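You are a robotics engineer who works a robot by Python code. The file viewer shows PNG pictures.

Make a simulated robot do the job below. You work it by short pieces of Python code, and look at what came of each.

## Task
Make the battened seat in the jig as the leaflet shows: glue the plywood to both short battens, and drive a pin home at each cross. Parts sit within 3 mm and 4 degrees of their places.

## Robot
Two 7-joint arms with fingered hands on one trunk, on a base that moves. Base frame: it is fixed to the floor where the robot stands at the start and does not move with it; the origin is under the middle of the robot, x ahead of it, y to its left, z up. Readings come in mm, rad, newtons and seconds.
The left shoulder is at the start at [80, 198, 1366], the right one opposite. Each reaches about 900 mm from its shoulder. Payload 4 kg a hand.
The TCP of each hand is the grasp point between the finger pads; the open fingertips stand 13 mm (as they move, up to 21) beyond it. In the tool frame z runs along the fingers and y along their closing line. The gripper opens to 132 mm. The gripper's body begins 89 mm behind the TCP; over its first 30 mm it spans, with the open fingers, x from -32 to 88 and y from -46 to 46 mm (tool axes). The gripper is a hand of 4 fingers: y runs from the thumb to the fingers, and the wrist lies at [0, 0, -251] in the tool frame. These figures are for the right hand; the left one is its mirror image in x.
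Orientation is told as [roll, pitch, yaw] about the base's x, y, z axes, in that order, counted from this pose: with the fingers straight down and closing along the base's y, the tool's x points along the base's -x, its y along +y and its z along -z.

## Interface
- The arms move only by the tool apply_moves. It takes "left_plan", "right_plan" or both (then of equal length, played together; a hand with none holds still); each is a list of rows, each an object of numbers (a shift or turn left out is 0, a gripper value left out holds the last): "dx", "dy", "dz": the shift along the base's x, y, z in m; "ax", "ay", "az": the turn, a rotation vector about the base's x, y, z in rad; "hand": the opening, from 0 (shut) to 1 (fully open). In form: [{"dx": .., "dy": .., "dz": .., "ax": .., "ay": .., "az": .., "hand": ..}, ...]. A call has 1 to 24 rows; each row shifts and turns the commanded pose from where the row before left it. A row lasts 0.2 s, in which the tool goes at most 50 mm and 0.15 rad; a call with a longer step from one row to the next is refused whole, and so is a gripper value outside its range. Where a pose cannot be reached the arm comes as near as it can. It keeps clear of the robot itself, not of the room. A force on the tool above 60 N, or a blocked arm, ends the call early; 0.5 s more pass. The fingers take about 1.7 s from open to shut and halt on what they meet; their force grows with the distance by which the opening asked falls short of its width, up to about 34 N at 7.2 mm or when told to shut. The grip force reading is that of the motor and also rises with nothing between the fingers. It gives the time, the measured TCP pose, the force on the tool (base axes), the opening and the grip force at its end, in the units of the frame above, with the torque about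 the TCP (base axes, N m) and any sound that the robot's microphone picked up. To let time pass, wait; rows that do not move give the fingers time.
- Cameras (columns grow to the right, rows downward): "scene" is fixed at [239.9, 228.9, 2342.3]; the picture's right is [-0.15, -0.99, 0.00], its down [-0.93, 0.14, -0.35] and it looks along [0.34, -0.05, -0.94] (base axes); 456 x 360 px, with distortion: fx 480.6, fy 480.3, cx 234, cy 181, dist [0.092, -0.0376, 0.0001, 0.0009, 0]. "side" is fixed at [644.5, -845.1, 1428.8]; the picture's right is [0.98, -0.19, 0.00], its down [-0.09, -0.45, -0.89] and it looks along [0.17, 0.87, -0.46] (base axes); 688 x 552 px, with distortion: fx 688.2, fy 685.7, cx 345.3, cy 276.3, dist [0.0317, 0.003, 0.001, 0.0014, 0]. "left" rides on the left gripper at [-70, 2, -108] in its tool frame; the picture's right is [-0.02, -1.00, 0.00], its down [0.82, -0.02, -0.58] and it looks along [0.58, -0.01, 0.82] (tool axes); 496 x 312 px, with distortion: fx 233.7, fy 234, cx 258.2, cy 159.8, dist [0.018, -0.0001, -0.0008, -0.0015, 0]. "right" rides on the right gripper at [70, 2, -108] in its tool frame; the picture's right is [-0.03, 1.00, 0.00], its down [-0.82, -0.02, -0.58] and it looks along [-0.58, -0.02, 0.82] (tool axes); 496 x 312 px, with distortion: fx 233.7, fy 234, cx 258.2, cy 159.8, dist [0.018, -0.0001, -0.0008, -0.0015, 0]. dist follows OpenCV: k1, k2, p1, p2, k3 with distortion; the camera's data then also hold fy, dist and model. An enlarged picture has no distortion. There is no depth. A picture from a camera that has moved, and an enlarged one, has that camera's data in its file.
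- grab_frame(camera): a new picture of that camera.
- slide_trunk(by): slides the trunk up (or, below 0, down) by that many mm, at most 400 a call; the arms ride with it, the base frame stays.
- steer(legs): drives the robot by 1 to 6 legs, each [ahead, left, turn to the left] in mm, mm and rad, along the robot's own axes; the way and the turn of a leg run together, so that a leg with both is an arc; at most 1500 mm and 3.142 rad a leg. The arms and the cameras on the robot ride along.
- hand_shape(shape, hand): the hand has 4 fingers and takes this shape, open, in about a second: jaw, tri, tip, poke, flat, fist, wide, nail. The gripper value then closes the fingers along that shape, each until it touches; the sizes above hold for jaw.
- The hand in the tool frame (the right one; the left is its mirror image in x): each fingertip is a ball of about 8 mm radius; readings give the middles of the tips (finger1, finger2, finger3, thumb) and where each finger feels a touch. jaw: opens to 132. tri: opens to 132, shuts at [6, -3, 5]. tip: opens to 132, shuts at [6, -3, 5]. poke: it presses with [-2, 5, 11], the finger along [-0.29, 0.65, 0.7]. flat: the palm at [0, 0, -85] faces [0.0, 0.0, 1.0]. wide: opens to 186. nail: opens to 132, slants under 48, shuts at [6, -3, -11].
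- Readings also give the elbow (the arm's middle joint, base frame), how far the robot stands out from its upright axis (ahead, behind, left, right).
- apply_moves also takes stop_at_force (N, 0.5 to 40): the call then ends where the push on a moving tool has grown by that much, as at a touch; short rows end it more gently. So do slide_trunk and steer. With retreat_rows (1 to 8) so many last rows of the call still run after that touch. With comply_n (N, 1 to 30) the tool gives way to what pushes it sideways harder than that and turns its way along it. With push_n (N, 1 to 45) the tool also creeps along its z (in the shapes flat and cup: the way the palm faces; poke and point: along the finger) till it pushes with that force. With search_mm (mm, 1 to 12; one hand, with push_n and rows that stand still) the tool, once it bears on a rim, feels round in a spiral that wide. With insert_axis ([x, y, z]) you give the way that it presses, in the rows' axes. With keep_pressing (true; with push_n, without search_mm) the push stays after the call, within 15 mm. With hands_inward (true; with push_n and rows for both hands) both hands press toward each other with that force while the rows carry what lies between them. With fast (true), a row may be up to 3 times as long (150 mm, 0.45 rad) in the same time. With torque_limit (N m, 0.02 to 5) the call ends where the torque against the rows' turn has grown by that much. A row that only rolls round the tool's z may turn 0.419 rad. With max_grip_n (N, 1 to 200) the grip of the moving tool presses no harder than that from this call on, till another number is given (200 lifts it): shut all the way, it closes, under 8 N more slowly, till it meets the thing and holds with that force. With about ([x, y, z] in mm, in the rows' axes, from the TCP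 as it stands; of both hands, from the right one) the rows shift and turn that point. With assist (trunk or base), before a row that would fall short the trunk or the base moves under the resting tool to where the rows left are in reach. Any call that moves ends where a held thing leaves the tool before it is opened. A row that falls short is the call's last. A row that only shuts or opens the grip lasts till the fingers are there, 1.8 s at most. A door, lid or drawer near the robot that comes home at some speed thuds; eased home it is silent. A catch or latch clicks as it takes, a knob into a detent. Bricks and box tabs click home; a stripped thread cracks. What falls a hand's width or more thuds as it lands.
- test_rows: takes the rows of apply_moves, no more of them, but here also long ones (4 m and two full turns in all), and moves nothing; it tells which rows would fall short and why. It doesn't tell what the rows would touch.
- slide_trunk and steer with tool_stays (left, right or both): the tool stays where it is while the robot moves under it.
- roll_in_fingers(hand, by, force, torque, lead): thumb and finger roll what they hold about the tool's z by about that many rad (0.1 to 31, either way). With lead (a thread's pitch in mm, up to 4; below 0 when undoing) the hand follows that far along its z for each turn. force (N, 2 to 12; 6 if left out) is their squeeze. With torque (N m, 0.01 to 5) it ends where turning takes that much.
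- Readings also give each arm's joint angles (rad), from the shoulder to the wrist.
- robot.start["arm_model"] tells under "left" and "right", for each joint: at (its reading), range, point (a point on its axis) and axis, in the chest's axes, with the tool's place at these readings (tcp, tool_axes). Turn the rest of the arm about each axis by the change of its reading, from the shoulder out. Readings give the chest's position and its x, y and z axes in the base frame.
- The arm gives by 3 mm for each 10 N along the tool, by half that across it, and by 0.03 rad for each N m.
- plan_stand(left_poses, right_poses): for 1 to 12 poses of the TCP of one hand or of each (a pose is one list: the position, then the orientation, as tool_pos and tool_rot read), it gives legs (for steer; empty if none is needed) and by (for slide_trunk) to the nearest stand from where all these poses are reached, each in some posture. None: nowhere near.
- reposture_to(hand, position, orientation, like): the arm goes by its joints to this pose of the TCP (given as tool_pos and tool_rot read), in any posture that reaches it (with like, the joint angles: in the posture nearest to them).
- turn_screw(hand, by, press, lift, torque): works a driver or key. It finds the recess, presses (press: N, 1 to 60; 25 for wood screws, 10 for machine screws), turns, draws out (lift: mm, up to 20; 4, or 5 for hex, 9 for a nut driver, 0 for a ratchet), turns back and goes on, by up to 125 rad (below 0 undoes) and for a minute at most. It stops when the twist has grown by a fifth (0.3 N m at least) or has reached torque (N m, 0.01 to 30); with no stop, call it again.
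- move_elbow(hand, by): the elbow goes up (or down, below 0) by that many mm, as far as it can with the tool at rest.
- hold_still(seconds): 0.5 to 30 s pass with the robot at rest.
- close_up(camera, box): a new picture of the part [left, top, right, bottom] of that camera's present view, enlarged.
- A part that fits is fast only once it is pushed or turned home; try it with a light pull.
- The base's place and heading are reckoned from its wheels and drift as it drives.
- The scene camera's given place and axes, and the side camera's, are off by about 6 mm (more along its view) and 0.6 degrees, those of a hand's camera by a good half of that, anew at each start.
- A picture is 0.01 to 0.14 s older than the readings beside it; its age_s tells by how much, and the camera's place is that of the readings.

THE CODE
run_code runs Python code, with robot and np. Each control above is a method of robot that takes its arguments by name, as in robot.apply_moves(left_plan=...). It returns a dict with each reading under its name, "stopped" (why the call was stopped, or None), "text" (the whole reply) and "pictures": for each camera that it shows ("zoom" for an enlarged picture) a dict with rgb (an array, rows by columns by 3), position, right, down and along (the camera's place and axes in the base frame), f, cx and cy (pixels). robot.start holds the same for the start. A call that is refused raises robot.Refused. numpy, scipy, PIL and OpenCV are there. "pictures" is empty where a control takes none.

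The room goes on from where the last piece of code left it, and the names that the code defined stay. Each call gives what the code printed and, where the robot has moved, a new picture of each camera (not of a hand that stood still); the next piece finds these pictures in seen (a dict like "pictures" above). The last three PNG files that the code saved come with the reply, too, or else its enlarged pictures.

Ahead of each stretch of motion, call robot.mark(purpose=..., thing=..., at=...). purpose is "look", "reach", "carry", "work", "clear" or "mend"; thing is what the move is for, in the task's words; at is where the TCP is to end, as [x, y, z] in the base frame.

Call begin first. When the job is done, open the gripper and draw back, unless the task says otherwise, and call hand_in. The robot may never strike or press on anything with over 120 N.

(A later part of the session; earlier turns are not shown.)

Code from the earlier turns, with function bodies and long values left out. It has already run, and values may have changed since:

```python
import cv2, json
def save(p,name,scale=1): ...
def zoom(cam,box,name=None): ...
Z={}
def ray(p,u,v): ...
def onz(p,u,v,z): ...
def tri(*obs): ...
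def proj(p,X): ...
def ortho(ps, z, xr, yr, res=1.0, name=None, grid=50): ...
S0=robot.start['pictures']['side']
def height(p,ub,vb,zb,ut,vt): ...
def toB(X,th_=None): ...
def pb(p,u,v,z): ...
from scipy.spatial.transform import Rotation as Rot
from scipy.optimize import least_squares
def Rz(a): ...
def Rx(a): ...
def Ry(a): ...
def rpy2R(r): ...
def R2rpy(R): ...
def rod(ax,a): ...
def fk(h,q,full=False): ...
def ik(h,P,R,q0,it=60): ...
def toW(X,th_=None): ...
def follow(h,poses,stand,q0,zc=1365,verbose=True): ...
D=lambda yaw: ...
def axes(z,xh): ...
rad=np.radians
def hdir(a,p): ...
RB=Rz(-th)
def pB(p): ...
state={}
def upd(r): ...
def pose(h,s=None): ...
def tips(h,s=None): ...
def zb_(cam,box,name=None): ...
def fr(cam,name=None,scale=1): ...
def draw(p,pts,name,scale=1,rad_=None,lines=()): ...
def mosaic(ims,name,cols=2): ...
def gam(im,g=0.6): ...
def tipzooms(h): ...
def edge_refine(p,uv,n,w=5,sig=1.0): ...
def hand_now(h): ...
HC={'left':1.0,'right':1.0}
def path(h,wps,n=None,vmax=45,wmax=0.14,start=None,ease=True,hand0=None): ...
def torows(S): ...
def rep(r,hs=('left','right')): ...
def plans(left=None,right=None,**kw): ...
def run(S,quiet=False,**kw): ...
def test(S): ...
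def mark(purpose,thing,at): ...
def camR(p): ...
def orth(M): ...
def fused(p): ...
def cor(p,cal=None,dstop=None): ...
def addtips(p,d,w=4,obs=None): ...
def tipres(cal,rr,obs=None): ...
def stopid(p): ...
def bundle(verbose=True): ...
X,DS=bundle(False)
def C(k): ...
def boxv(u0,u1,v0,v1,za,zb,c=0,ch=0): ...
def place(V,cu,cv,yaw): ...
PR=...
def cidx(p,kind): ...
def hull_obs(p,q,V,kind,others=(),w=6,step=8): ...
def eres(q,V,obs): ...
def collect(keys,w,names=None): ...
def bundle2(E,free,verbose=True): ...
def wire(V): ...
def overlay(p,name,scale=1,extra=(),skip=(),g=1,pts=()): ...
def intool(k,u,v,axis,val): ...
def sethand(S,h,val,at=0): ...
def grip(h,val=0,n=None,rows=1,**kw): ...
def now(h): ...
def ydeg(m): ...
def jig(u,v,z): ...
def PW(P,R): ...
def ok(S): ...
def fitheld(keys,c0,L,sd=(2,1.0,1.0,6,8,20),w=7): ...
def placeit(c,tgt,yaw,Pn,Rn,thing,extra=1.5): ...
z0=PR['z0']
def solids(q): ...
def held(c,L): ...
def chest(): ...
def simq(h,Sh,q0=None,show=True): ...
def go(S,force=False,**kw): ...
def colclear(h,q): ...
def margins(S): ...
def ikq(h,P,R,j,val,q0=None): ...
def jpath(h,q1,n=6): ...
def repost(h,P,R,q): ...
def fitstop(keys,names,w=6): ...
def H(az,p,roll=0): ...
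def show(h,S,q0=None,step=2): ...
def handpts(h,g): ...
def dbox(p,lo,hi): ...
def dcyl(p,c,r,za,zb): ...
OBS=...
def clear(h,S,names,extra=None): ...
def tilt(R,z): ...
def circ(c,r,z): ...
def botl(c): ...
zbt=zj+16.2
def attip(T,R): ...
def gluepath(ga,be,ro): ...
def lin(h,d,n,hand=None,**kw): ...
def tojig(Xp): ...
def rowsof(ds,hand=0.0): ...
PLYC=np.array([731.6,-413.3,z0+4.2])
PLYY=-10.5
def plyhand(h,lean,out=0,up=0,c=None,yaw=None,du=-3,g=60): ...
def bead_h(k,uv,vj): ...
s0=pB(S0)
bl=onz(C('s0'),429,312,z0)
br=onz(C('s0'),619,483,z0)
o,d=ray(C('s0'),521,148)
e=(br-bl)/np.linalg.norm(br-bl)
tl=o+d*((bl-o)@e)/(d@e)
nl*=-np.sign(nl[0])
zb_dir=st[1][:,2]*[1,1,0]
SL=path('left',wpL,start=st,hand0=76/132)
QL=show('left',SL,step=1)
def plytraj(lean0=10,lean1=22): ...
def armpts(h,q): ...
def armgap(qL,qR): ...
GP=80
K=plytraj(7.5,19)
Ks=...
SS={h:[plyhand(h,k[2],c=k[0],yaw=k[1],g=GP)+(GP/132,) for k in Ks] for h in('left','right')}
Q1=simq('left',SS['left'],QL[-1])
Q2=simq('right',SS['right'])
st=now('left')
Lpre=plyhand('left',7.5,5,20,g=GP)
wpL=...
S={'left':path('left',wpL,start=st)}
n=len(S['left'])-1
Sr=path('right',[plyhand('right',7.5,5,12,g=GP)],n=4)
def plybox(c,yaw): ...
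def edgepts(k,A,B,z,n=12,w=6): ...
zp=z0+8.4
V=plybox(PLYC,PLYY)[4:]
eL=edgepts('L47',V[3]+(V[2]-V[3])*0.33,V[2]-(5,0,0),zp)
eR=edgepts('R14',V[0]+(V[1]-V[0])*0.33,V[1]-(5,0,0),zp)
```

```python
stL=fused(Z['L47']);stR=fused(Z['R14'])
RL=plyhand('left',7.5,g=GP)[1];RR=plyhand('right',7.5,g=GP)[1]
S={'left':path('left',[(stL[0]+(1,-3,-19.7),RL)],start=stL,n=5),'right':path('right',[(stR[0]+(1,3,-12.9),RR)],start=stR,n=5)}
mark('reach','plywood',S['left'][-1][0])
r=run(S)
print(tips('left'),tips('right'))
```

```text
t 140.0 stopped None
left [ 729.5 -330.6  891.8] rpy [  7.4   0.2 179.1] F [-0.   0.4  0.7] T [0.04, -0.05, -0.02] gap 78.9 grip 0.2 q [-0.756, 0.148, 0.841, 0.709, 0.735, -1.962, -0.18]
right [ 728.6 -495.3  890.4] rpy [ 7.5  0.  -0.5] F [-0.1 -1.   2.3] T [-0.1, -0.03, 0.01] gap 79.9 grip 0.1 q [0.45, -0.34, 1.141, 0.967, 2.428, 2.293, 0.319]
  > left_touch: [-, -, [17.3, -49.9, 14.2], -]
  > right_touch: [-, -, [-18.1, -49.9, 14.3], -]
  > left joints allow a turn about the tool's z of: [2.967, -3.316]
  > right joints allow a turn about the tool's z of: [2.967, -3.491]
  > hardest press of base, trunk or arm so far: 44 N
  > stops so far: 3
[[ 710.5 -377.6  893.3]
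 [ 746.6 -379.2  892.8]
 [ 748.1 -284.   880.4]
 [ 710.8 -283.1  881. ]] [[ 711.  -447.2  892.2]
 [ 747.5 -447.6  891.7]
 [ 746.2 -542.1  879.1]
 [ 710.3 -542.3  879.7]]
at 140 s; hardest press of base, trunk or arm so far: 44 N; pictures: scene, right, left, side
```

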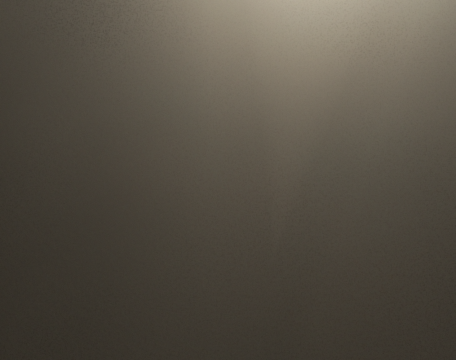

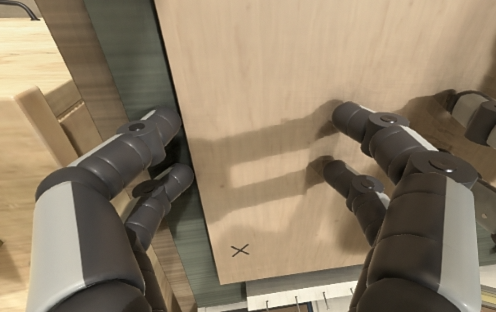

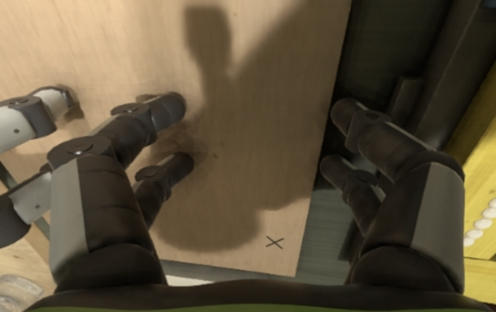

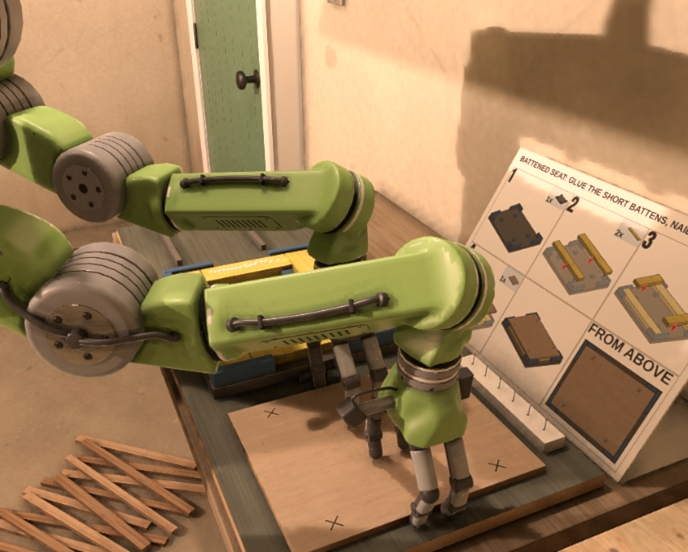

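```python
mark('reach','plywood',pose('left')[0]+(0,-5,0))
rows=[{'dz':-0.0002}]*3+[{}]*4
r=upd(robot.apply_moves(left_plan=rows,right_plan=rows,push_n=15,hands_inward=True));rep(r)
print(tips('left'),tips('right'))
```

```text
t 141.9 stopped None
left [ 729.7 -340.2  890.1] rpy [  6.3   0.2 179.1] F [-0.2 11.3  4.1] T [0.42, -0.05, -0.05] gap 78.8 grip 1.6 q [-0.775, 0.201, 0.81, 0.67, 0.714, -1.953, -0.169]
right [ 728.7 -484.7  890.4] rpy [ 6.6 -0.2 -0.5] F [ -0.9 -11.8   0.2] T [-0.19, 0.03, 0.05] gap 75.6 grip 1.8 q [0.419, -0.365, 1.141, 0.997, 2.419, 2.286, 0.353]
  > left_mean force: [-3.28, 11.54, 4.89]
  > left_touch: [-, -, [17.8, -52.7, 8.5], [-19.5, -50.6, 4.7]]
  > right_mean force: [3.43, -13.64, 0.76]
  > right_touch: [-, -, [-18.1, -46.8, 5.4], [17.5, -47.4, 6.6]]
  > left joints allow a turn about the tool's z of: [2.793, -3.316]
  > right joints allow a turn about the tool's z of: [2.793, -3.491]
  > hardest press of base, trunk or arm so far: 44 N
  > stops so far: 3
[[ 710.6 -382.3  889.8]
 [ 746.9 -382.6  889. ]
 [ 748.6 -286.7  879.3]
 [ 712.1 -286.2  878.7]] [[ 710.8 -445.   888.7]
 [ 748.  -445.9  888.4]
 [ 746.9 -537.9  880. ]
 [ 710.6 -536.3  879.9]]
at 142 s; hardest press of base, trunk or arm so far: 44 N; pictures: scene, right, left, side
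```

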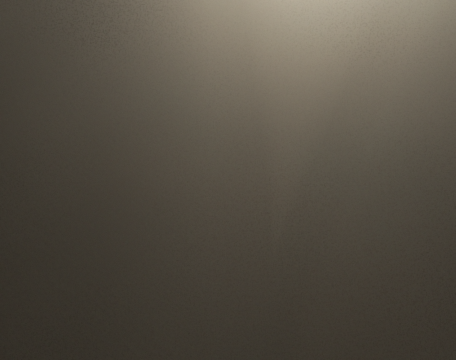

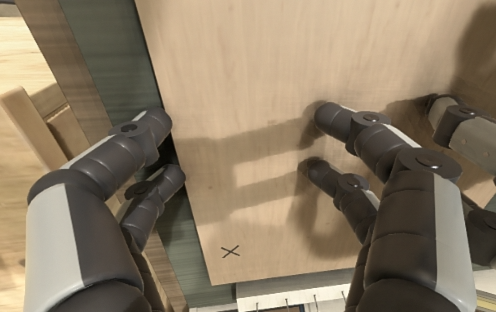

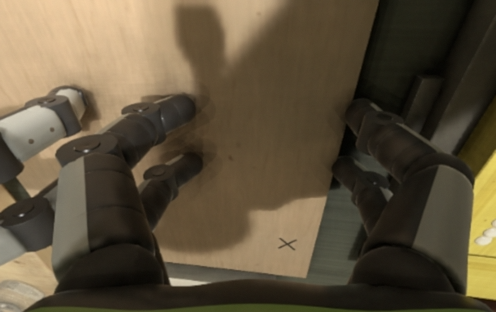

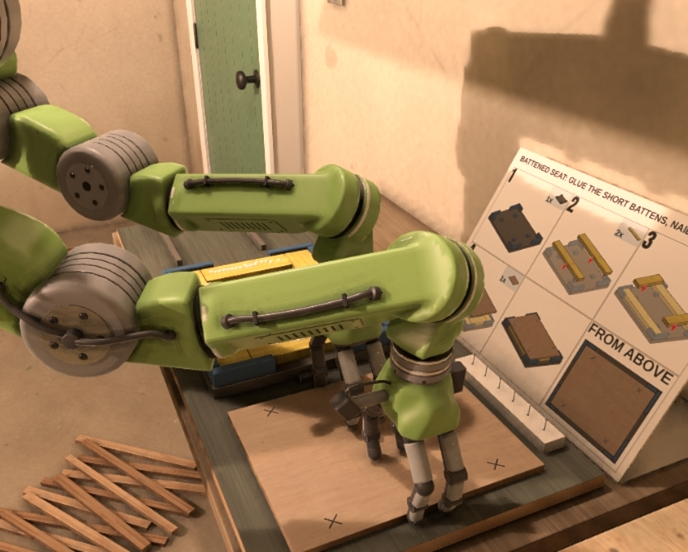

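```python
def pivot(h):
    return np.array(state[h+'_fingertips'])[2:].mean(0)
def scoop(h,dlean,lift,n):
    P0,R0=pose(h);pv=pivot(h);T0=P0+R0@pv;s=1 if h=='left' else -1;ax=Rz(PLYY/1000)@np.array([-s,0,0.]);out=[]
    for i in range(n+1):
        a=i/n;R=Rot.from_rotvec(ax*rad(dlean)*a).as_matrix()@R0;out.append((T0+(0,0,lift*a**1.3)-R@pv,R,HC[h]))
    return out
S={h:scoop(h,14,15,7) for h in('left','right')}
mark('carry','plywood',plyhand('left',21,c=jig(0,0,zbt+4.2),yaw=1570.8+PR['jy'],g=GP)[0])
r=go(S,push_n=15,hands_inward=True)
print(tips('left'),tips('right'))
Z['s32']=zb_('side',[330,420,500,552],'a.png')
```

```text
left end [-0.67, -0.0, 0.92, 0.86, 0.88, -1.89, -0.28] min [-0.77, -0.0, 0.81, 0.67, 0.72, -1.95, -0.28] max [-0.67, 0.2, 0.92, 0.86, 0.88, -1.89, -0.17] err 0.001
  column clearance 91
right end [0.55, -0.26, 1.19, 0.82, 2.49, 2.49, 0.14] min [0.41, -0.36, 1.14, 0.82, 2.42, 2.28, 0.14] max [0.55, -0.26, 1.19, 1.0, 2.49, 2.49, 0.36] err 0.0
  column clearance 56
t 143.8 stopped None
left [ 729.8 -339.   911.8] rpy [ 20.5   0.  179.4] F [-0.4 14.3 -1.4] T [0.27, 0.01, -0.05] gap 78.7 grip 2.0 q [-0.681, 0.005, 0.913, 0.852, 0.873, -1.871, -0.281]
right [ 728.  -485.8  916.2] rpy [20.4 -0.2 -0.8] F [  0.8 -13.9  -2.1] T [-0.27, 0.04, 0.09] gap 82.2 grip 11.1 q [0.55, -0.281, 1.197, 0.845, 2.491, 2.492, 0.145]
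  > left_touch: [-, -, [18.1, -52.0, 6.4], [-18.2, -51.8, 5.9]]
  > right_touch: [-, -, [-18.4, -54.3, 6.2], [18.3, -54.8, 6.4]]
  > left joints allow a turn about the tool's z of: [2.793, -3.491]
  > right joints allow a turn about the tool's z of: [2.967, -3.316]
  > hardest press of base, trunk or arm so far: 44 N
  > stops so far: 3
[[ 711.4 -378.5  920.5]
 [ 747.  -380.1  919.8]
 [ 748.1 -288.1  887.9]
 [ 711.8 -286.9  887.6]] [[ 711.  -443.   927. ]
 [ 746.6 -443.3  926.8]
 [ 745.3 -540.   892.1]
 [ 709.  -539.   891.3]]
at 144 s; hardest press of base, trunk or arm so far: 44 N; pictures: scene, right, left, side, a.png
```

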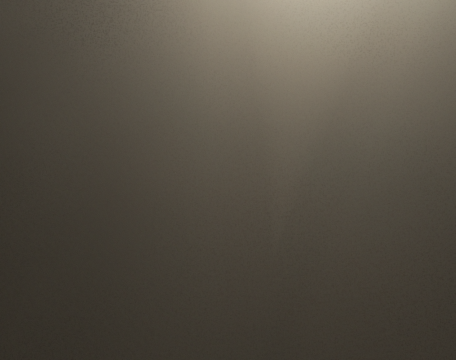

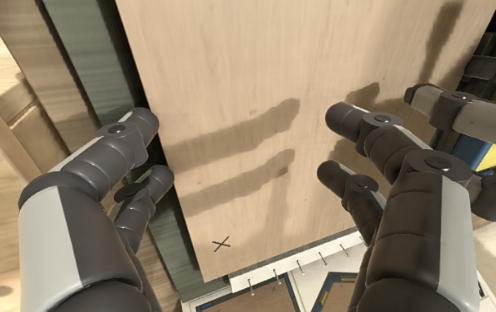

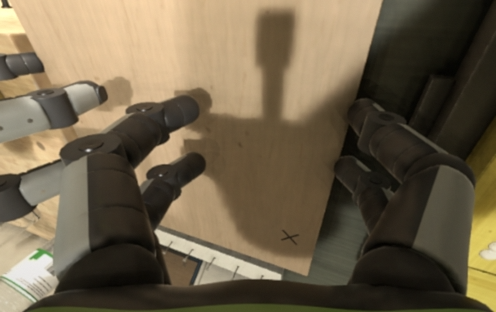

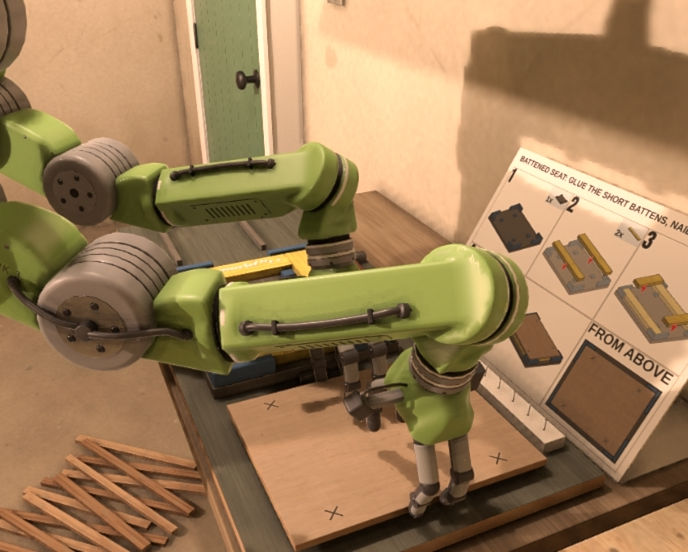

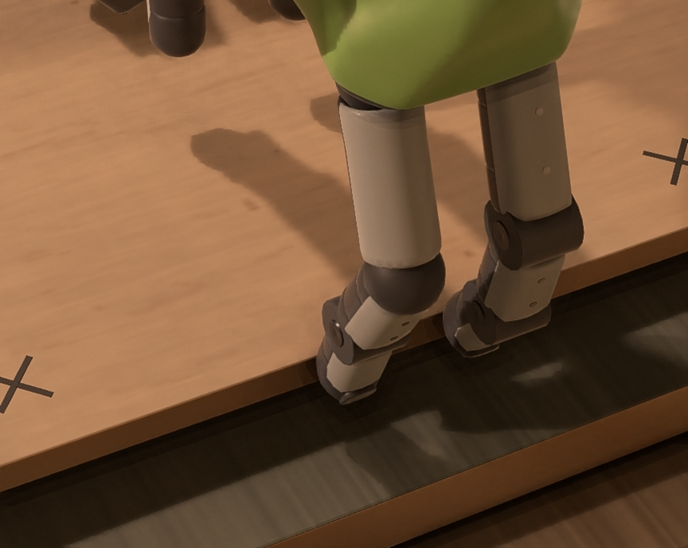

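```python
CR=np.array([[-100,97.5,0],[100,97.5,0],[100,-97.5,0],[-100,-97.5,0.]])
def findcross(cam,Xp,half=20,name=None):
    b=cor(fr(cam));u,v=proj(b,Xp);W_,H_=b['rgb'].shape[1],b['rgb'].shape[0]
    if not(5<u<W_-5 and 5<v<H_-5): return None
    bw,bh=(110,88) if cam=='side' else (83,52)
    l=int(np.clip(u-bw/2,0,W_-bw));t=int(np.clip(v-bh/2,0,H_-bh));p=zb_(cam,[l,t,l+bw,t+bh]);q=cor(p);uv=proj(q,Xp)
    g=cv2.cvtColor(np.asarray(p['rgb']).astype(np.uint8),cv2.COLOR_RGB2GRAY);bg=cv2.medianBlur(g,41).astype(float);dk=np.clip(1-g/(bg+1),0,1)
    n,lab,stt,cen=cv2.connectedComponentsWithStats((dk>0.3).astype(np.uint8));best=None;sc=q['f']/((Xp-q['position'])@q['along'])
    for i in range(1,n):
        d=np.linalg.norm(cen[i]-uv)
        if d<half*sc*0.6 and 6*sc<max(stt[i,2],stt[i,3])<24*sc and (best is None or d<best[0]): best=(d,i)
    if best is None: return None
    yy,xx=np.nonzero(lab==best[1]);pts=np.c_[xx,yy].astype(float);c=pts.mean(0)
    for it in range(4):
        d=pts-c;a=np.arctan2(d[:,1],d[:,0])%np.pi;rr=np.linalg.norm(d,axis=1);hst,e=np.histogram(a,36,(0,np.pi),weights=rr);i1=hst.argmax();h2=hst.copy();h2[[(i1+k)%36 for k in range(-4,5)]]=0;i2=h2.argmax()
        ns=[np.array([-np.sin(x),np.cos(x)]) for x in(e[i1]+np.pi/72,e[i2]+np.pi/72)];m=np.abs(d@ns[0])<np.abs(d@ns[1]);A=[];B=[]
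        for mm in(m,~m):
            P=pts[mm&(rr>rr.max()*0.25)];mu=P.mean(0);nn=np.linalg.svd(P-mu)[2][1];A.append(nn);B.append(nn@mu)
        c=np.linalg.solve(A,B)
    return p,c
def plyfit(c0,yaw0,views,sd=(5,5,3,20,20,30)):
    obs=[]
    for cam,i in views:
        Xp=np.array(c0)+Rz(yaw0/1000)@(CR[i]+(0,0,4.2));o=findcross(cam,Xp)
        if o is None: print('miss',cam,i)
        else: obs.append((cor(o[0]),i,o[1],cam))
    def f(x,raw=False):
        R=Rot.from_rotvec([x[3]/1000,x[4]/1000,0]).as_matrix()@Rz(x[5]/1000)
        e=[(proj(q,x[:3]+R@(CR[i]+(0,0,4.2)))-uv)*((x[:3]+R@CR[i]-q['position'])@q['along'])/q['f'] for q,i,uv,_ in obs]
        if raw: return e
        return np.r_[np.concatenate([ee/(0.3 if o[3]=='side' else 0.8) for ee,o in zip(e,obs)]),(x-x0)/np.array(sd)]
    x0=np.r_[c0,0,0,yaw0];s=least_squares(f,x0);print('ply',s.x,[(o[3],o[1],np.round(e,1).tolist()) for o,e in zip(obs,f(s.x,True))]);return s.x
px=plyfit(np.array([729.5,-413,887.5]),PLYY,[('side',0),('side',2),('side',3),('left',1),('right',2)])
def carry(px,keys,n=None,vmax=30,wmax=0.09):
    c=px[:3];R=Rot.from_rotvec([px[3]/1000,px[4]/1000,0]).as_matrix()@Rz(px[5]/1000)
    Sp=path('left',[(k[0],Rz(k[1]/1000)) for k in keys],start=(c,R),vmax=vmax,wmax=wmax,n=n);out={}
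    for h in('left','right'):
        P0,R0=pose(h);o=R.T@(P0-c);Ro=R.T@R0;out[h]=[(a+b@o,b@Ro,HC[h]) for a,b,_ in Sp]
    return out,Sp
c1=jig(0,0,zbt+4.2);y1=1570.8+PR['jy'];zc=931
keys=[((px[0],px[1]+4,zc-8),px[5]+15),((730,-360,zc+3),200),((724,-230,zc+3),850),((c1[0]+1,c1[1]-22,zc),y1-90),((c1[0],c1[1],c1[2]+19),y1)]
S,Sp=carry(px,keys);print(len(Sp),margins(S),ok(S))
Q1=simq('left',S['left'],show=False);Q2=simq('right',S['right'],show=False);print(min(armgap(a,b) for a,b in zip(Q1,Q2)))
print(clear('right',S['right'],['leaflet','fences']),clear('left',S['left'],['fences','frame']))
```

```text
ply [ 731.6 -413.4  885.4   -9.6   14.7  -11.8] [('side', 0, [-0.1, 0.0]), ('side', 2, [0.0, 0.1]), ('side', 3, [-0.0, -0.0]), ('left', 1, [0.1, 0.5]), ('right', 2, [0.1, 0.3])]
left end [-0.59, -1.1, 1.32, 1.65, 0.43, -1.93, 1.17] min [-0.68, -1.1, 0.91, 0.85, 0.43, -2.02, -0.29] max [-0.59, 0.01, 1.33, 1.65, 0.91, -1.87, 1.17] err 0.001
  column clearance 84
MARGIN left
right end [-0.48, 0.61, 0.73, 0.24, 2.41, 2.42, -0.4] min [-0.48, -0.31, 0.73, 0.24, 2.33, 2.42, -0.4] max [0.55, 0.61, 1.39, 0.84, 2.49, 2.66, 0.15] err 0.001
  column clearance 63
22 False True
38.9820660166439
{'leaflet': array([175, 181, 192, 188, 182, 175, 168, 162, 156, 150, 145, 140, 136, 132, 129, 127, 125, 124, 124, 127, 125, 181]), 'fences': array([183, 184, 186, 171, 147, 128, 110,  95,  81,  70,  62,  58,  44,  27,  23,  22,  23,  22,  32,  54,  73,  83])} {'fences': array([23, 29, 39, 36, 30, 24, 22, 26, 33, 40, 42, 39, 38, 40, 43, 47, 52, 58, 65, 73, 79, 82]), 'frame': array([36, 42, 52, 43, 30, 27, 27, 27, 27, 27, 27, 27, 27, 27, 27, 27, 26, 26, 25, 24, 21, 19])}
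at 144 s; hardest press of base, trunk or arm so far: 44 N; pictures: scene, side, 303_zoom.png, 305_zoom.png, 307_zoom.png
```

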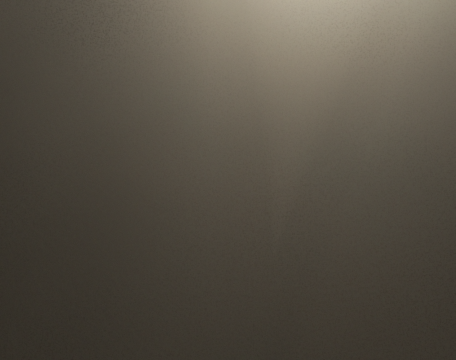

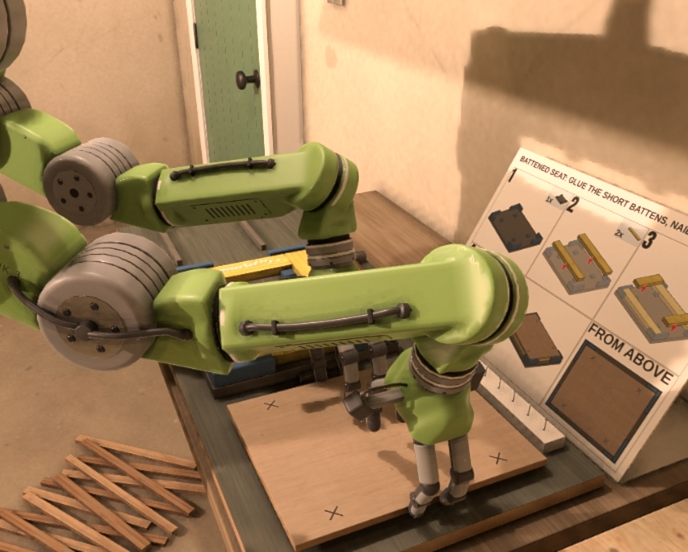

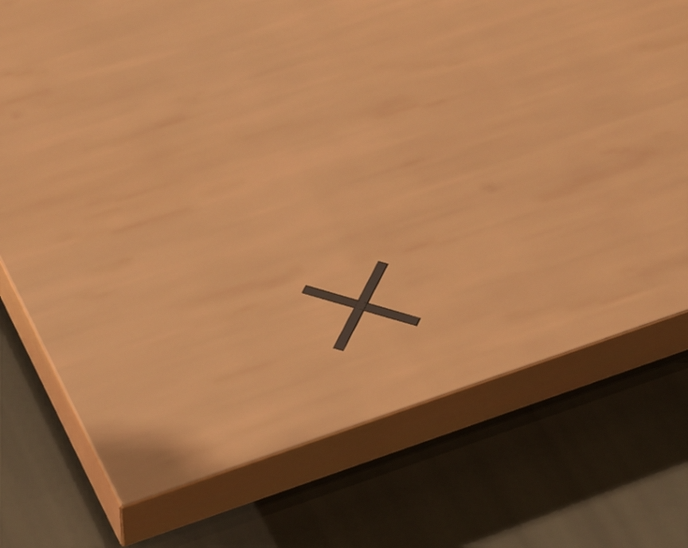

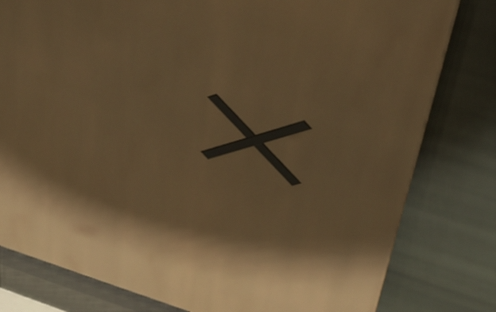

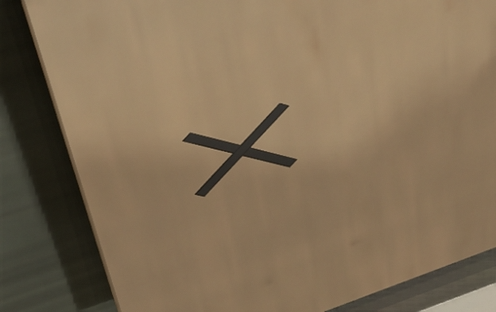

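```python
print(state['left_fingertips'],state['right_fingertips'])
mark('carry','plywood',S['left'][-1][0]-(0,0,19))
r=run(S,push_n=15,hands_inward=True)
print(tips('left'),tips('right'))
```

```text
[[-18.0, 40.2, 5.7], [17.6, 41.1, 6.8], [17.8, -56.2, 4.6], [-18.6, -57.1, 4.5]] [[17.6, 43.7, 4.6], [-18.0, 43.7, 5.0], [-18.0, -59.0, 3.9], [18.4, -58.8, 4.6]]
t 146.6 stopped stopped in row 12 (right hand): the held thing left the tool; the commanded pose is now the measured one
left [ 670.4 -198.8  965.7] rpy [  20.9    1.  -140. ] F [-0.7  0.6  0.3] T [0.01, -0.02, 0.0] gap 78.6 grip 0.0 q [-0.621, -0.782, 1.314, 1.422, 0.709, -1.946, 0.393]
right [ 774.5 -324.7  963.9] rpy [22.1 -0.6 40. ] F [-0.6 -0.4 -0.2] T [0.04, 0.04, 0.01] gap 78.1 grip 0.1 q [0.094, -0.086, 1.325, 0.511, 2.316, 2.674, -0.258]
  > left joints allow a turn about the tool's z of: [3.665, -2.618]
  > right joints allow a turn about the tool's z of: [3.316, -2.967]
  > hardest press of base, trunk or arm so far: 44 N
  > stops so far: 3
  > stopped in row 12 (right hand): the held thing left the tool; the commanded pose is now the measured one
[[ 686.1 -245.3  977.2]
 [ 714.6 -223.   978.2]
 [ 657.7 -153.9  944.3]
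 [ 628.3 -177.9  943.7]] [[ 730.6 -300.8  976.9]
 [ 758.2 -277.7  977.5]
 [ 815.3 -344.5  941.4]
 [ 788.5 -368.7  941.4]]
at 147 s; hardest press of base, trunk or arm so far: 44 N; pictures: scene, right, left, side
```

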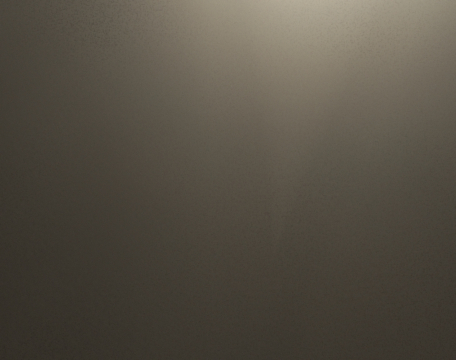

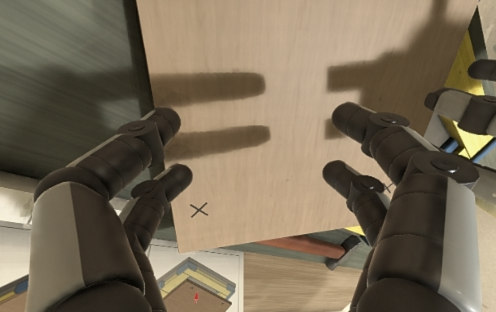

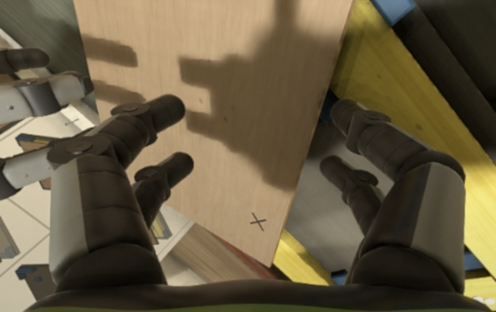

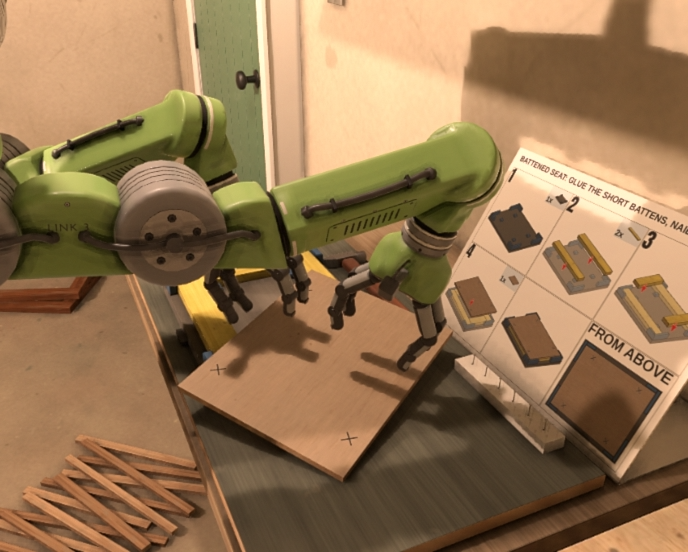

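```python
print(r['text'])
for i in range(8,14): print(i,S['left'][i][0],S['right'][i][0],np.degrees(R2rpy(S['right'][i][1])))
Z['s33']=zb_('side',[165,250,465,490],'a.png');Z['s34']=zb_('side',[440,335,580,447],'b.png')
```

```text
t: 146.6
left_tool_pos: [698.5, -32.0, 965.7]
left_tool_rot: [0.365, 0.017, -2.201]
left_contact_force: [-0.8, 0.4, 0.3]
left_torque: [0.02, -0.02, 0.0]
left_finger_gap: 78.6
left_grasp_force: 0.0
left_shape: jaw
left_fingertips: [[-17.6, 46.9, 5.3], [18.6, 48.2, 5.4], [18.8, -47.5, 5.1], [-19.2, -48.0, 4.9]]
left_joint angles: [-0.621, -0.782, 1.314, 1.422, 0.709, -1.946, 0.393]
left_elbow: [348.1, 130.4, 1120.1]
right_tool_pos: [829.8, -129.2, 963.9]
right_tool_rot: [0.386, -0.011, 0.941]
right_contact_force: [-0.5, -0.5, -0.2]
right_torque: [0.03, 0.05, 0.01]
right_finger_gap: 78.1
right_grasp_force: 0.1
right_shape: jaw
right_fingertips: [[18.1, 48.1, 5.3], [-17.9, 48.1, 5.1], [-18.3, -46.9, 5.4], [17.8, -48.0, 4.6]]
right_joint angles: [0.094, -0.086, 1.325, 0.511, 2.316, 2.674, -0.258]
right_elbow: [599.0, -231.8, 1177.4]
left joints allow a turn about the tool's z of: [3.665, -2.618]
right joints allow a turn about the tool's z of: [3.316, -2.967]
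trunk travel left (down, up): [-775.0, 65.0]
robot x, y, heading: [318.3, -79.8, 0.242]
stands out: [604.0, 275.0, 347.0, 296.0]
chest position: [320.8, -84.9, 1366.2]
chest axes: [[0.9705, 0.2411, -0.0018], [-0.241, 0.9705, 0.0013], [0.002, -0.0008, 1.0]]
hardest press of base, trunk or arm so far: 44 N
stops so far: 3
stopped in row 12 (right hand): the held thing left the tool; the commanded pose is now the measured one
8 [ 687.8 -231.1  961. ] [ 760.5 -358.7  964. ] [21.  -1.1 29.6]
9 [ 681.7 -218.2  961. ] [ 765.1 -339.   964. ] [21.  -1.1 34.5]
10 [ 676.  -205.8  961. ] [ 769.5 -319.   964. ] [21.  -1.1 39.5]
11 [ 670.5 -193.6  961. ] [ 773.5 -298.3  964. ] [21.  -1.1 44.4]
12 [ 665.5 -181.4  961. ] [ 777.1 -276.8  964. ] [21.  -1.1 49.3]
13 [ 660.8 -169.6  961. ] [ 780.2 -255.   964. ] [21.  -1.1 54.3]
at 147 s; hardest press of base, trunk or arm so far: 44 N; pictures: a.png, b.png
```

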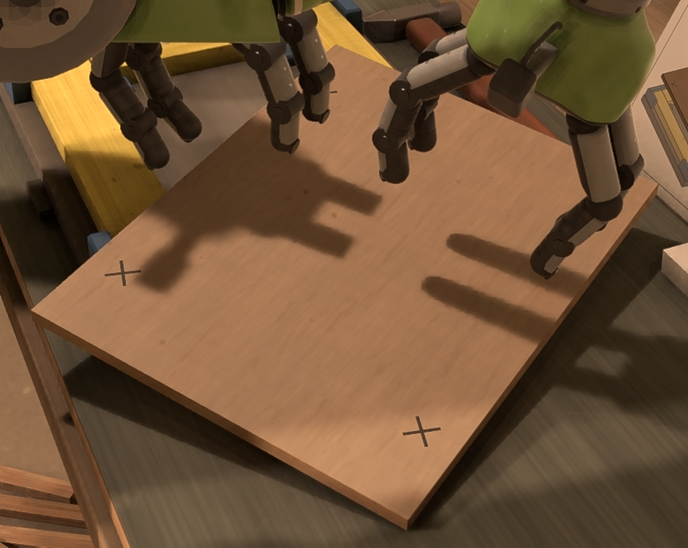

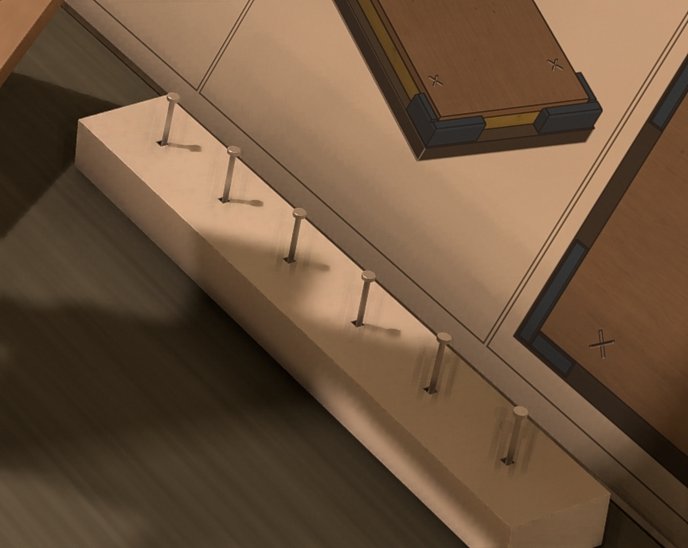

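```python
Z['L48']=fr('left');Z['R15']=fr('right')
KO=np.array([[-150,120,0],[150,120,0],[150,-120,0],[-150,-120,0.]])
def plyR(x): return Rot.from_rotvec([x[3]/1000,x[4]/1000,0]).as_matrix()@Rz(x[5]/1000)
ob=[('s33',CR[0],(122,273)),('s33',CR[3],(421.5,431)),('s33',KO[0],(31,312)),('s33',KO[3],(408,518)),('s33',KO[2],(657,183)),('L48',CR[1],(257,221)),('R15',CR[2],(199,210)),('R15',KO[2],(179,252)),('L48',KO[1],(271,265))]
f=lambda x:np.concatenate([proj(C(k),x[:3]+plyR(x)@(p+(0,0,4.2)))-uv for k,p,uv in ob])
s=least_squares(f,[722,-280,910,150,0,650]);px=s.x;print(px,f(px))
def plyfit(x0,views,sd=(5,5,3,20,20,30)):
    x0=np.array(x0,float);obs=[]
    for cam,i in views:
        o=findcross(cam,x0[:3]+plyR(x0)@(CR[i]+(0,0,4.2)))
        if o is None: print('miss',cam,i)
        else: obs.append((cor(o[0]),i,o[1],cam))
    def f(x,raw=False):
        R=plyR(x);e=[(proj(q,x[:3]+R@(CR[i]+(0,0,4.2)))-uv)*((x[:3]+R@CR[i]-q['position'])@q['along'])/q['f'] for q,i,uv,_ in obs]
        if raw: return e
        return np.r_[np.concatenate([ee/(0.3 if o[3]=='side' else 0.8) for ee,o in zip(e,obs)]),(x-x0)/np.array(sd)]
    s=least_squares(f,x0);print('ply',s.x,[(o[3],o[1],np.round(e,1).tolist()) for o,e in zip(obs,f(s.x,True))]);return s.x
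px=plyfit(px,[('side',0),('side',3),('left',1),('right',2)],sd=(2,2,2,10,10,10))
Rp=plyR(px)
for nm,p in [('k1',KO[0]),('k2',KO[1]),('k3',KO[2]),('k4',KO[3]),('Lmid',(0,120,0)),('Rmid',(0,-120,0))]: print(nm,px[:3]+Rp@(np.array(p)-(0,0,4.2)))
def under(u,v): n=Rp[:,2];o=px[:3]-4.2*n;return o[2]-((u-o[0])*n[0]+(v-o[1])*n[1])/n[2]
print('under at bead',[round(under(*jig(u,-123,0)[:2])-zbt,1) for u in(-40,0,60)],'at fences',[round(under(*jig(u,-163,0)[:2])-910.3,1) for u in(-133,-90,-50,50,90,133)])
plyV=boxv(-150,150,-120,120,-4.2,4.2)@Rp.T+px[:3]
overlay('L48','a.png',2,extra=[plyV]);overlay('s33','b.png',1.3,extra=[plyV])
```

```text
[ 723.  -274.7  908.7  183.7   -1.9  597.5] [-0.   1.5  0.  -0.7 -1.3 -1.   0.7  0.3  1.4  1.   2.6  0.  -0.5 -0.9 -0.8  1.4  0.2  2. ]
ply [ 723.3 -274.8  909.2  191.7   -1.4  596. ] [('side', 0, [-0.1, 0.1]), ('side', 3, [0.0, -0.1]), ('left', 1, [0.5, 0.6]), ('right', 2, [-0.9, -0.4])]
k1 [ 531.8 -259.1  907.7]
k2 [780.1 -93.8 940.1]
k3 [ 914.8 -288.8  902.5]
k4 [ 666.6 -454.1  870.1]
Lmid [ 656.  -176.4  923.9]
Rmid [ 790.7 -371.5  886.3]
under at bead [np.float64(15.0), np.float64(15.0), np.float64(14.9)] at fences [np.float64(0.3), np.float64(0.2), np.float64(0.2), np.float64(0.1), np.float64(0.0), np.float64(-0.0)]
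at 147 s; hardest press of base, trunk or arm so far: 44 N; pictures: a.png, b.png
```

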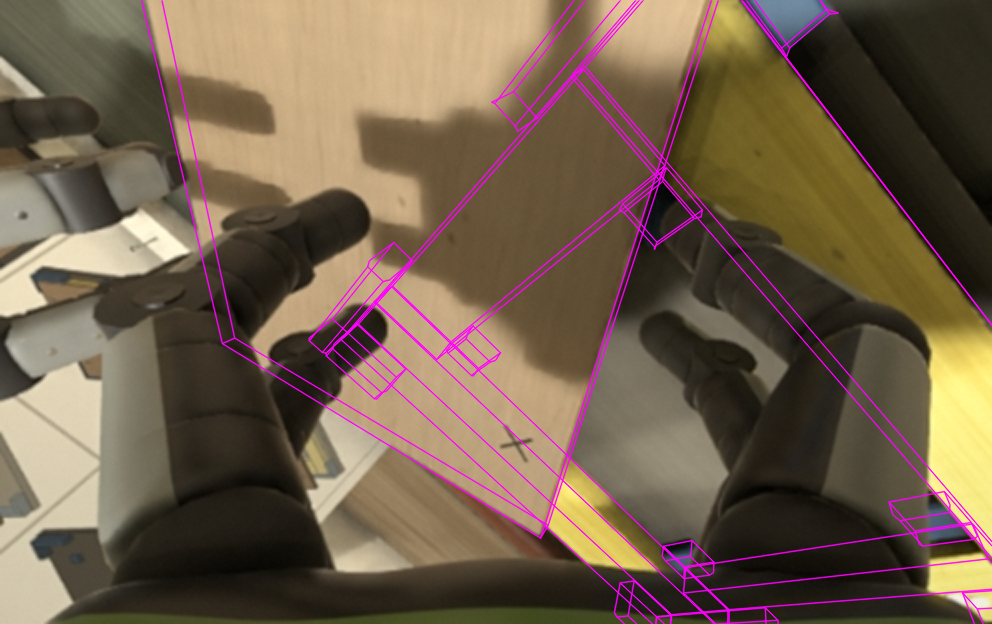

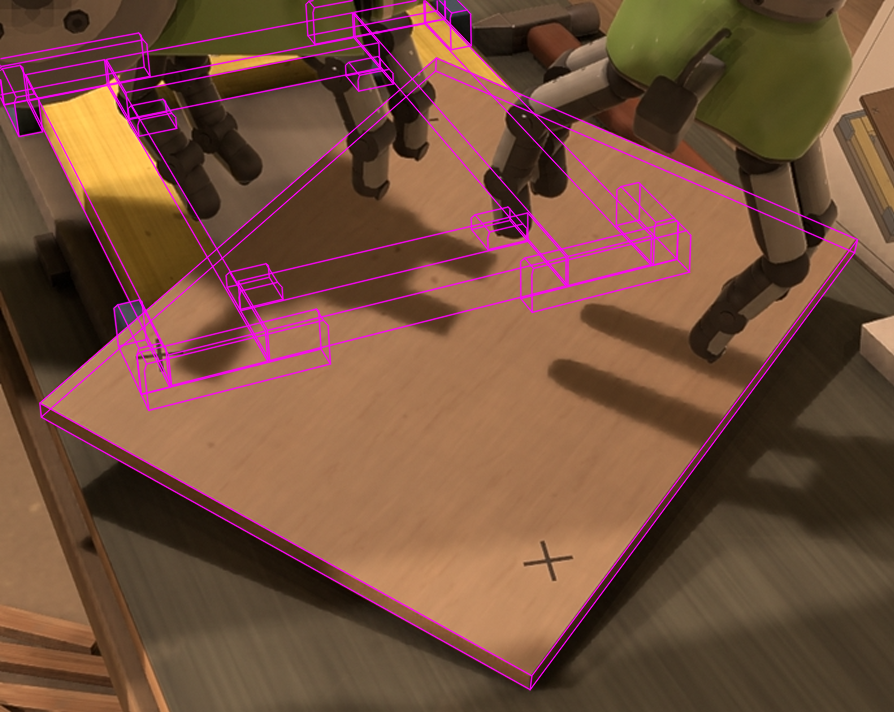

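```python
def plyhand2(h,x,lean,out,zc,du=0,g=GP):
    Rp=plyR(x);s=1 if h=='left' else -1
    R=Rp@Rx(-s*rad(lean))@D(-180 if h=='left' else 0)
    T=x[:3]+Rp@np.array([du,s*(120+6.4+out),zc])
    return T-R@np.array([0,-(g/2+7.6),5]),R
LE=16
S=plans(left=[plyhand2('left',px,LE,7,9),plyhand2('left',px,LE,5,-1.7)],right=[plyhand2('right',px,LE,9,30),plyhand2('right',px,LE,6,10),plyhand2('right',px,LE,5,-1.7)],vmax=14)
OBS['ply']=lambda p:dbox((p-px[:3])@plyR(px),(-150,-120,-4.2),(150,120,4.2))
print(clear('left',S['left'],['ply','frame','fences']),clear('right',S['right'],['ply','bench','leaflet']))
mark('mend','plywood',S['left'][-1][0])
r=go(S,max_grip_n=200)
for h in('left','right'):
    P_,R_=now(h);print(h,((P_+np.array(state[h+'_fingertips'])@R_.T)-px[:3])@plyR(px))
```

```text
{'ply': array([11, 11,  9,  7,  6,  4,  3,  2]), 'frame': array([31, 31, 30, 28, 26, 21, 16, 13]), 'fences': array([42, 42, 42, 41, 40, 33, 29, 28])} {'ply': array([31, 31, 30, 26, 18,  6,  3,  2]), 'bench': array([62, 61, 56, 47, 33, 20, 11,  6]), 'leaflet': array([140, 139, 137, 134, 128, 123, 119, 117])}
left end [-0.72, -0.56, 1.33, 1.11, 0.68, -2.15, 0.46] min [-0.73, -0.78, 1.31, 1.11, 0.68, -2.18, 0.39] max [-0.62, -0.56, 1.36, 1.42, 0.71, -1.94, 0.48] err 0.001
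  column clearance 88
right end [0.21, -0.1, 1.09, 0.7, 2.57, 2.48, -0.12] min [0.09, -0.1, 1.09, 0.51, 2.32, 2.48, -0.26] max [0.23, -0.07, 1.31, 0.7, 2.57, 2.67, -0.12] err 0.001
  column clearance 90
t 148.4 stopped None
left [ 674.6 -205.6  939.5] rpy [   6.9    6.1 -146.6] F [ 0.   0.  -0.3] T [-0.03, -0.01, 0.01] gap 79.0 grip 0.0 q [-0.728, -0.567, 1.339, 1.11, 0.679, -2.157, 0.466]
right [ 771.8 -348.   911.5] rpy [24.8 -6.6 33.7] F [ 0.3  0.3 -0.5] T [0.01, -0.0, 0.02] gap 78.1 grip 0.1 q [0.218, -0.115, 1.096, 0.719, 2.569, 2.484, -0.134]
  > left joints allow a turn about the tool's z of: [3.665, -2.618]
  > right joints allow a turn about the tool's z of: [3.316, -2.967]
  > hardest press of base, trunk or arm so far: 44 N
  > stops so far: 3
left [[-17.9  40.7  25.6]
 [ 19.   40.1  24.6]
 [ 19.5 132.2  -1.5]
 [-18.5 132.9  -1.4]]
right [[ -18.1  -39.1   23.8]
 [  17.9  -39.1   24.2]
 [  18.6 -130.5   -1.8]
 [ -17.5 -131.8   -1.6]]
at 148 s; hardest press of base, trunk or arm so far: 44 N; pictures: scene, right, left, side
```

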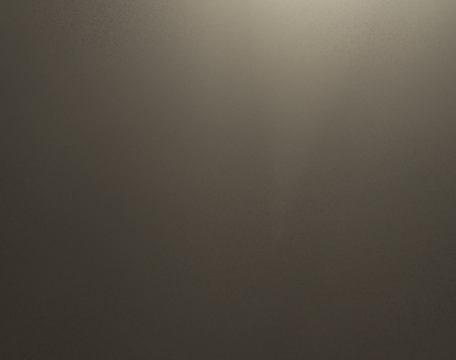

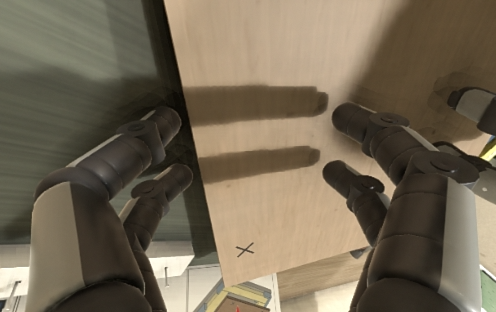

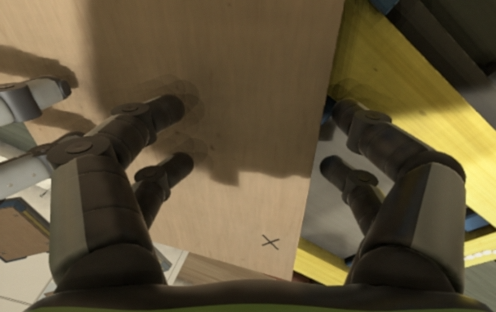

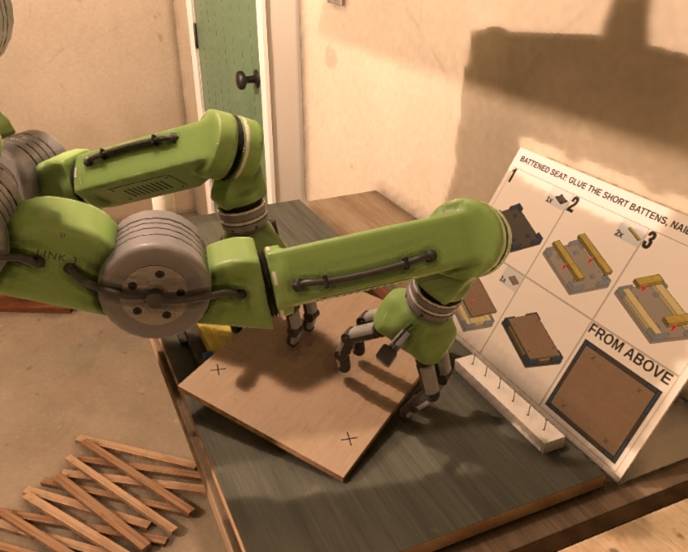

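```python
Rp=plyR(px)
S={'left':path('left',[(pose('left')[0]+Rp@np.array([0,-6.2,0]),None),(pose('left')[0]+Rp@np.array([0,-18.2,2.5]),None)],n=6),'right':path('right',[(pose('right')[0]+Rp@np.array([0,4.8,0]),None),(pose('right')[0]+Rp@np.array([0,16.8,2.5]),None)],n=6)}
r=run(S)
def contacts(x):
    for h in('left','right'):
        P_,R_=now(h);t=state.get(h+'_touch');print(h,'tips',(((P_+np.array(state[h+'_fingertips'])@R_.T)-x[:3])@plyR(x))[2:].tolist().__repr__()[:0],(((P_+np.array(state[h+'_fingertips'])@R_.T)-x[:3])@plyR(x))[2:].ravel(),'F',plyR(x).T@RB@np.array(state[h+'_contact_force']))
px=plyfit(px,[('side',0),('side',3),('left',1),('right',2)],sd=(2,2,3,20,20,10));contacts(px)
Z['s35']=zb_('side',[350,350,460,438],'a.png')
```

```text
t 150.1 stopped None
left [ 683.3 -217.8  937.1] rpy [   6.     6.2 -146.7] F [-7.9 10.6  1.9] T [0.28, 0.09, -0.06] gap 84.1 grip 0.1 q [-0.738, -0.49, 1.321, 1.04, 0.674, -2.162, 0.478]
right [ 764.2 -339.3  914.9] rpy [24.1 -6.6 33.7] F [  8.3 -11.7  -0.4] T [-0.19, -0.15, 0.01] gap 84.2 grip 0.1 q [0.195, -0.171, 1.133, 0.763, 2.559, 2.496, -0.115]
  > left_touch: [-, -, [18.1, -48.8, 6.4], [-18.2, -48.8, 5.7]]
  > right_touch: [-, -, [-18.7, -48.9, 6.4], [18.6, -49.3, 6.2]]
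  > left joints allow a turn about the tool's z of: [3.665, -2.618]
  > right joints allow a turn about the tool's z of: [3.316, -2.967]
  > hardest press of base, trunk or arm so far: 44 N
  > stops so far: 3
ply [ 724.4 -275.5  909.1  186.4   -1.2  594. ] [('side', 0, [-0.0, 0.0]), ('side', 3, [0.0, -0.0]), ('left', 1, [0.9, 0.4]), ('right', 2, [-1.0, -0.0])]
left tips  [ 18.4 124.1  -2.4 -18.1 126.   -2.1] F [-0.5 13.3 -0.1]
right tips  [  17.9 -124.4   -0.2  -18.4 -124.4   -0.7] F [  0.4 -14.3   1.8]
at 150 s; hardest press of base, trunk or arm so far: 44 N; pictures: scene, right, left, side, a.png
```

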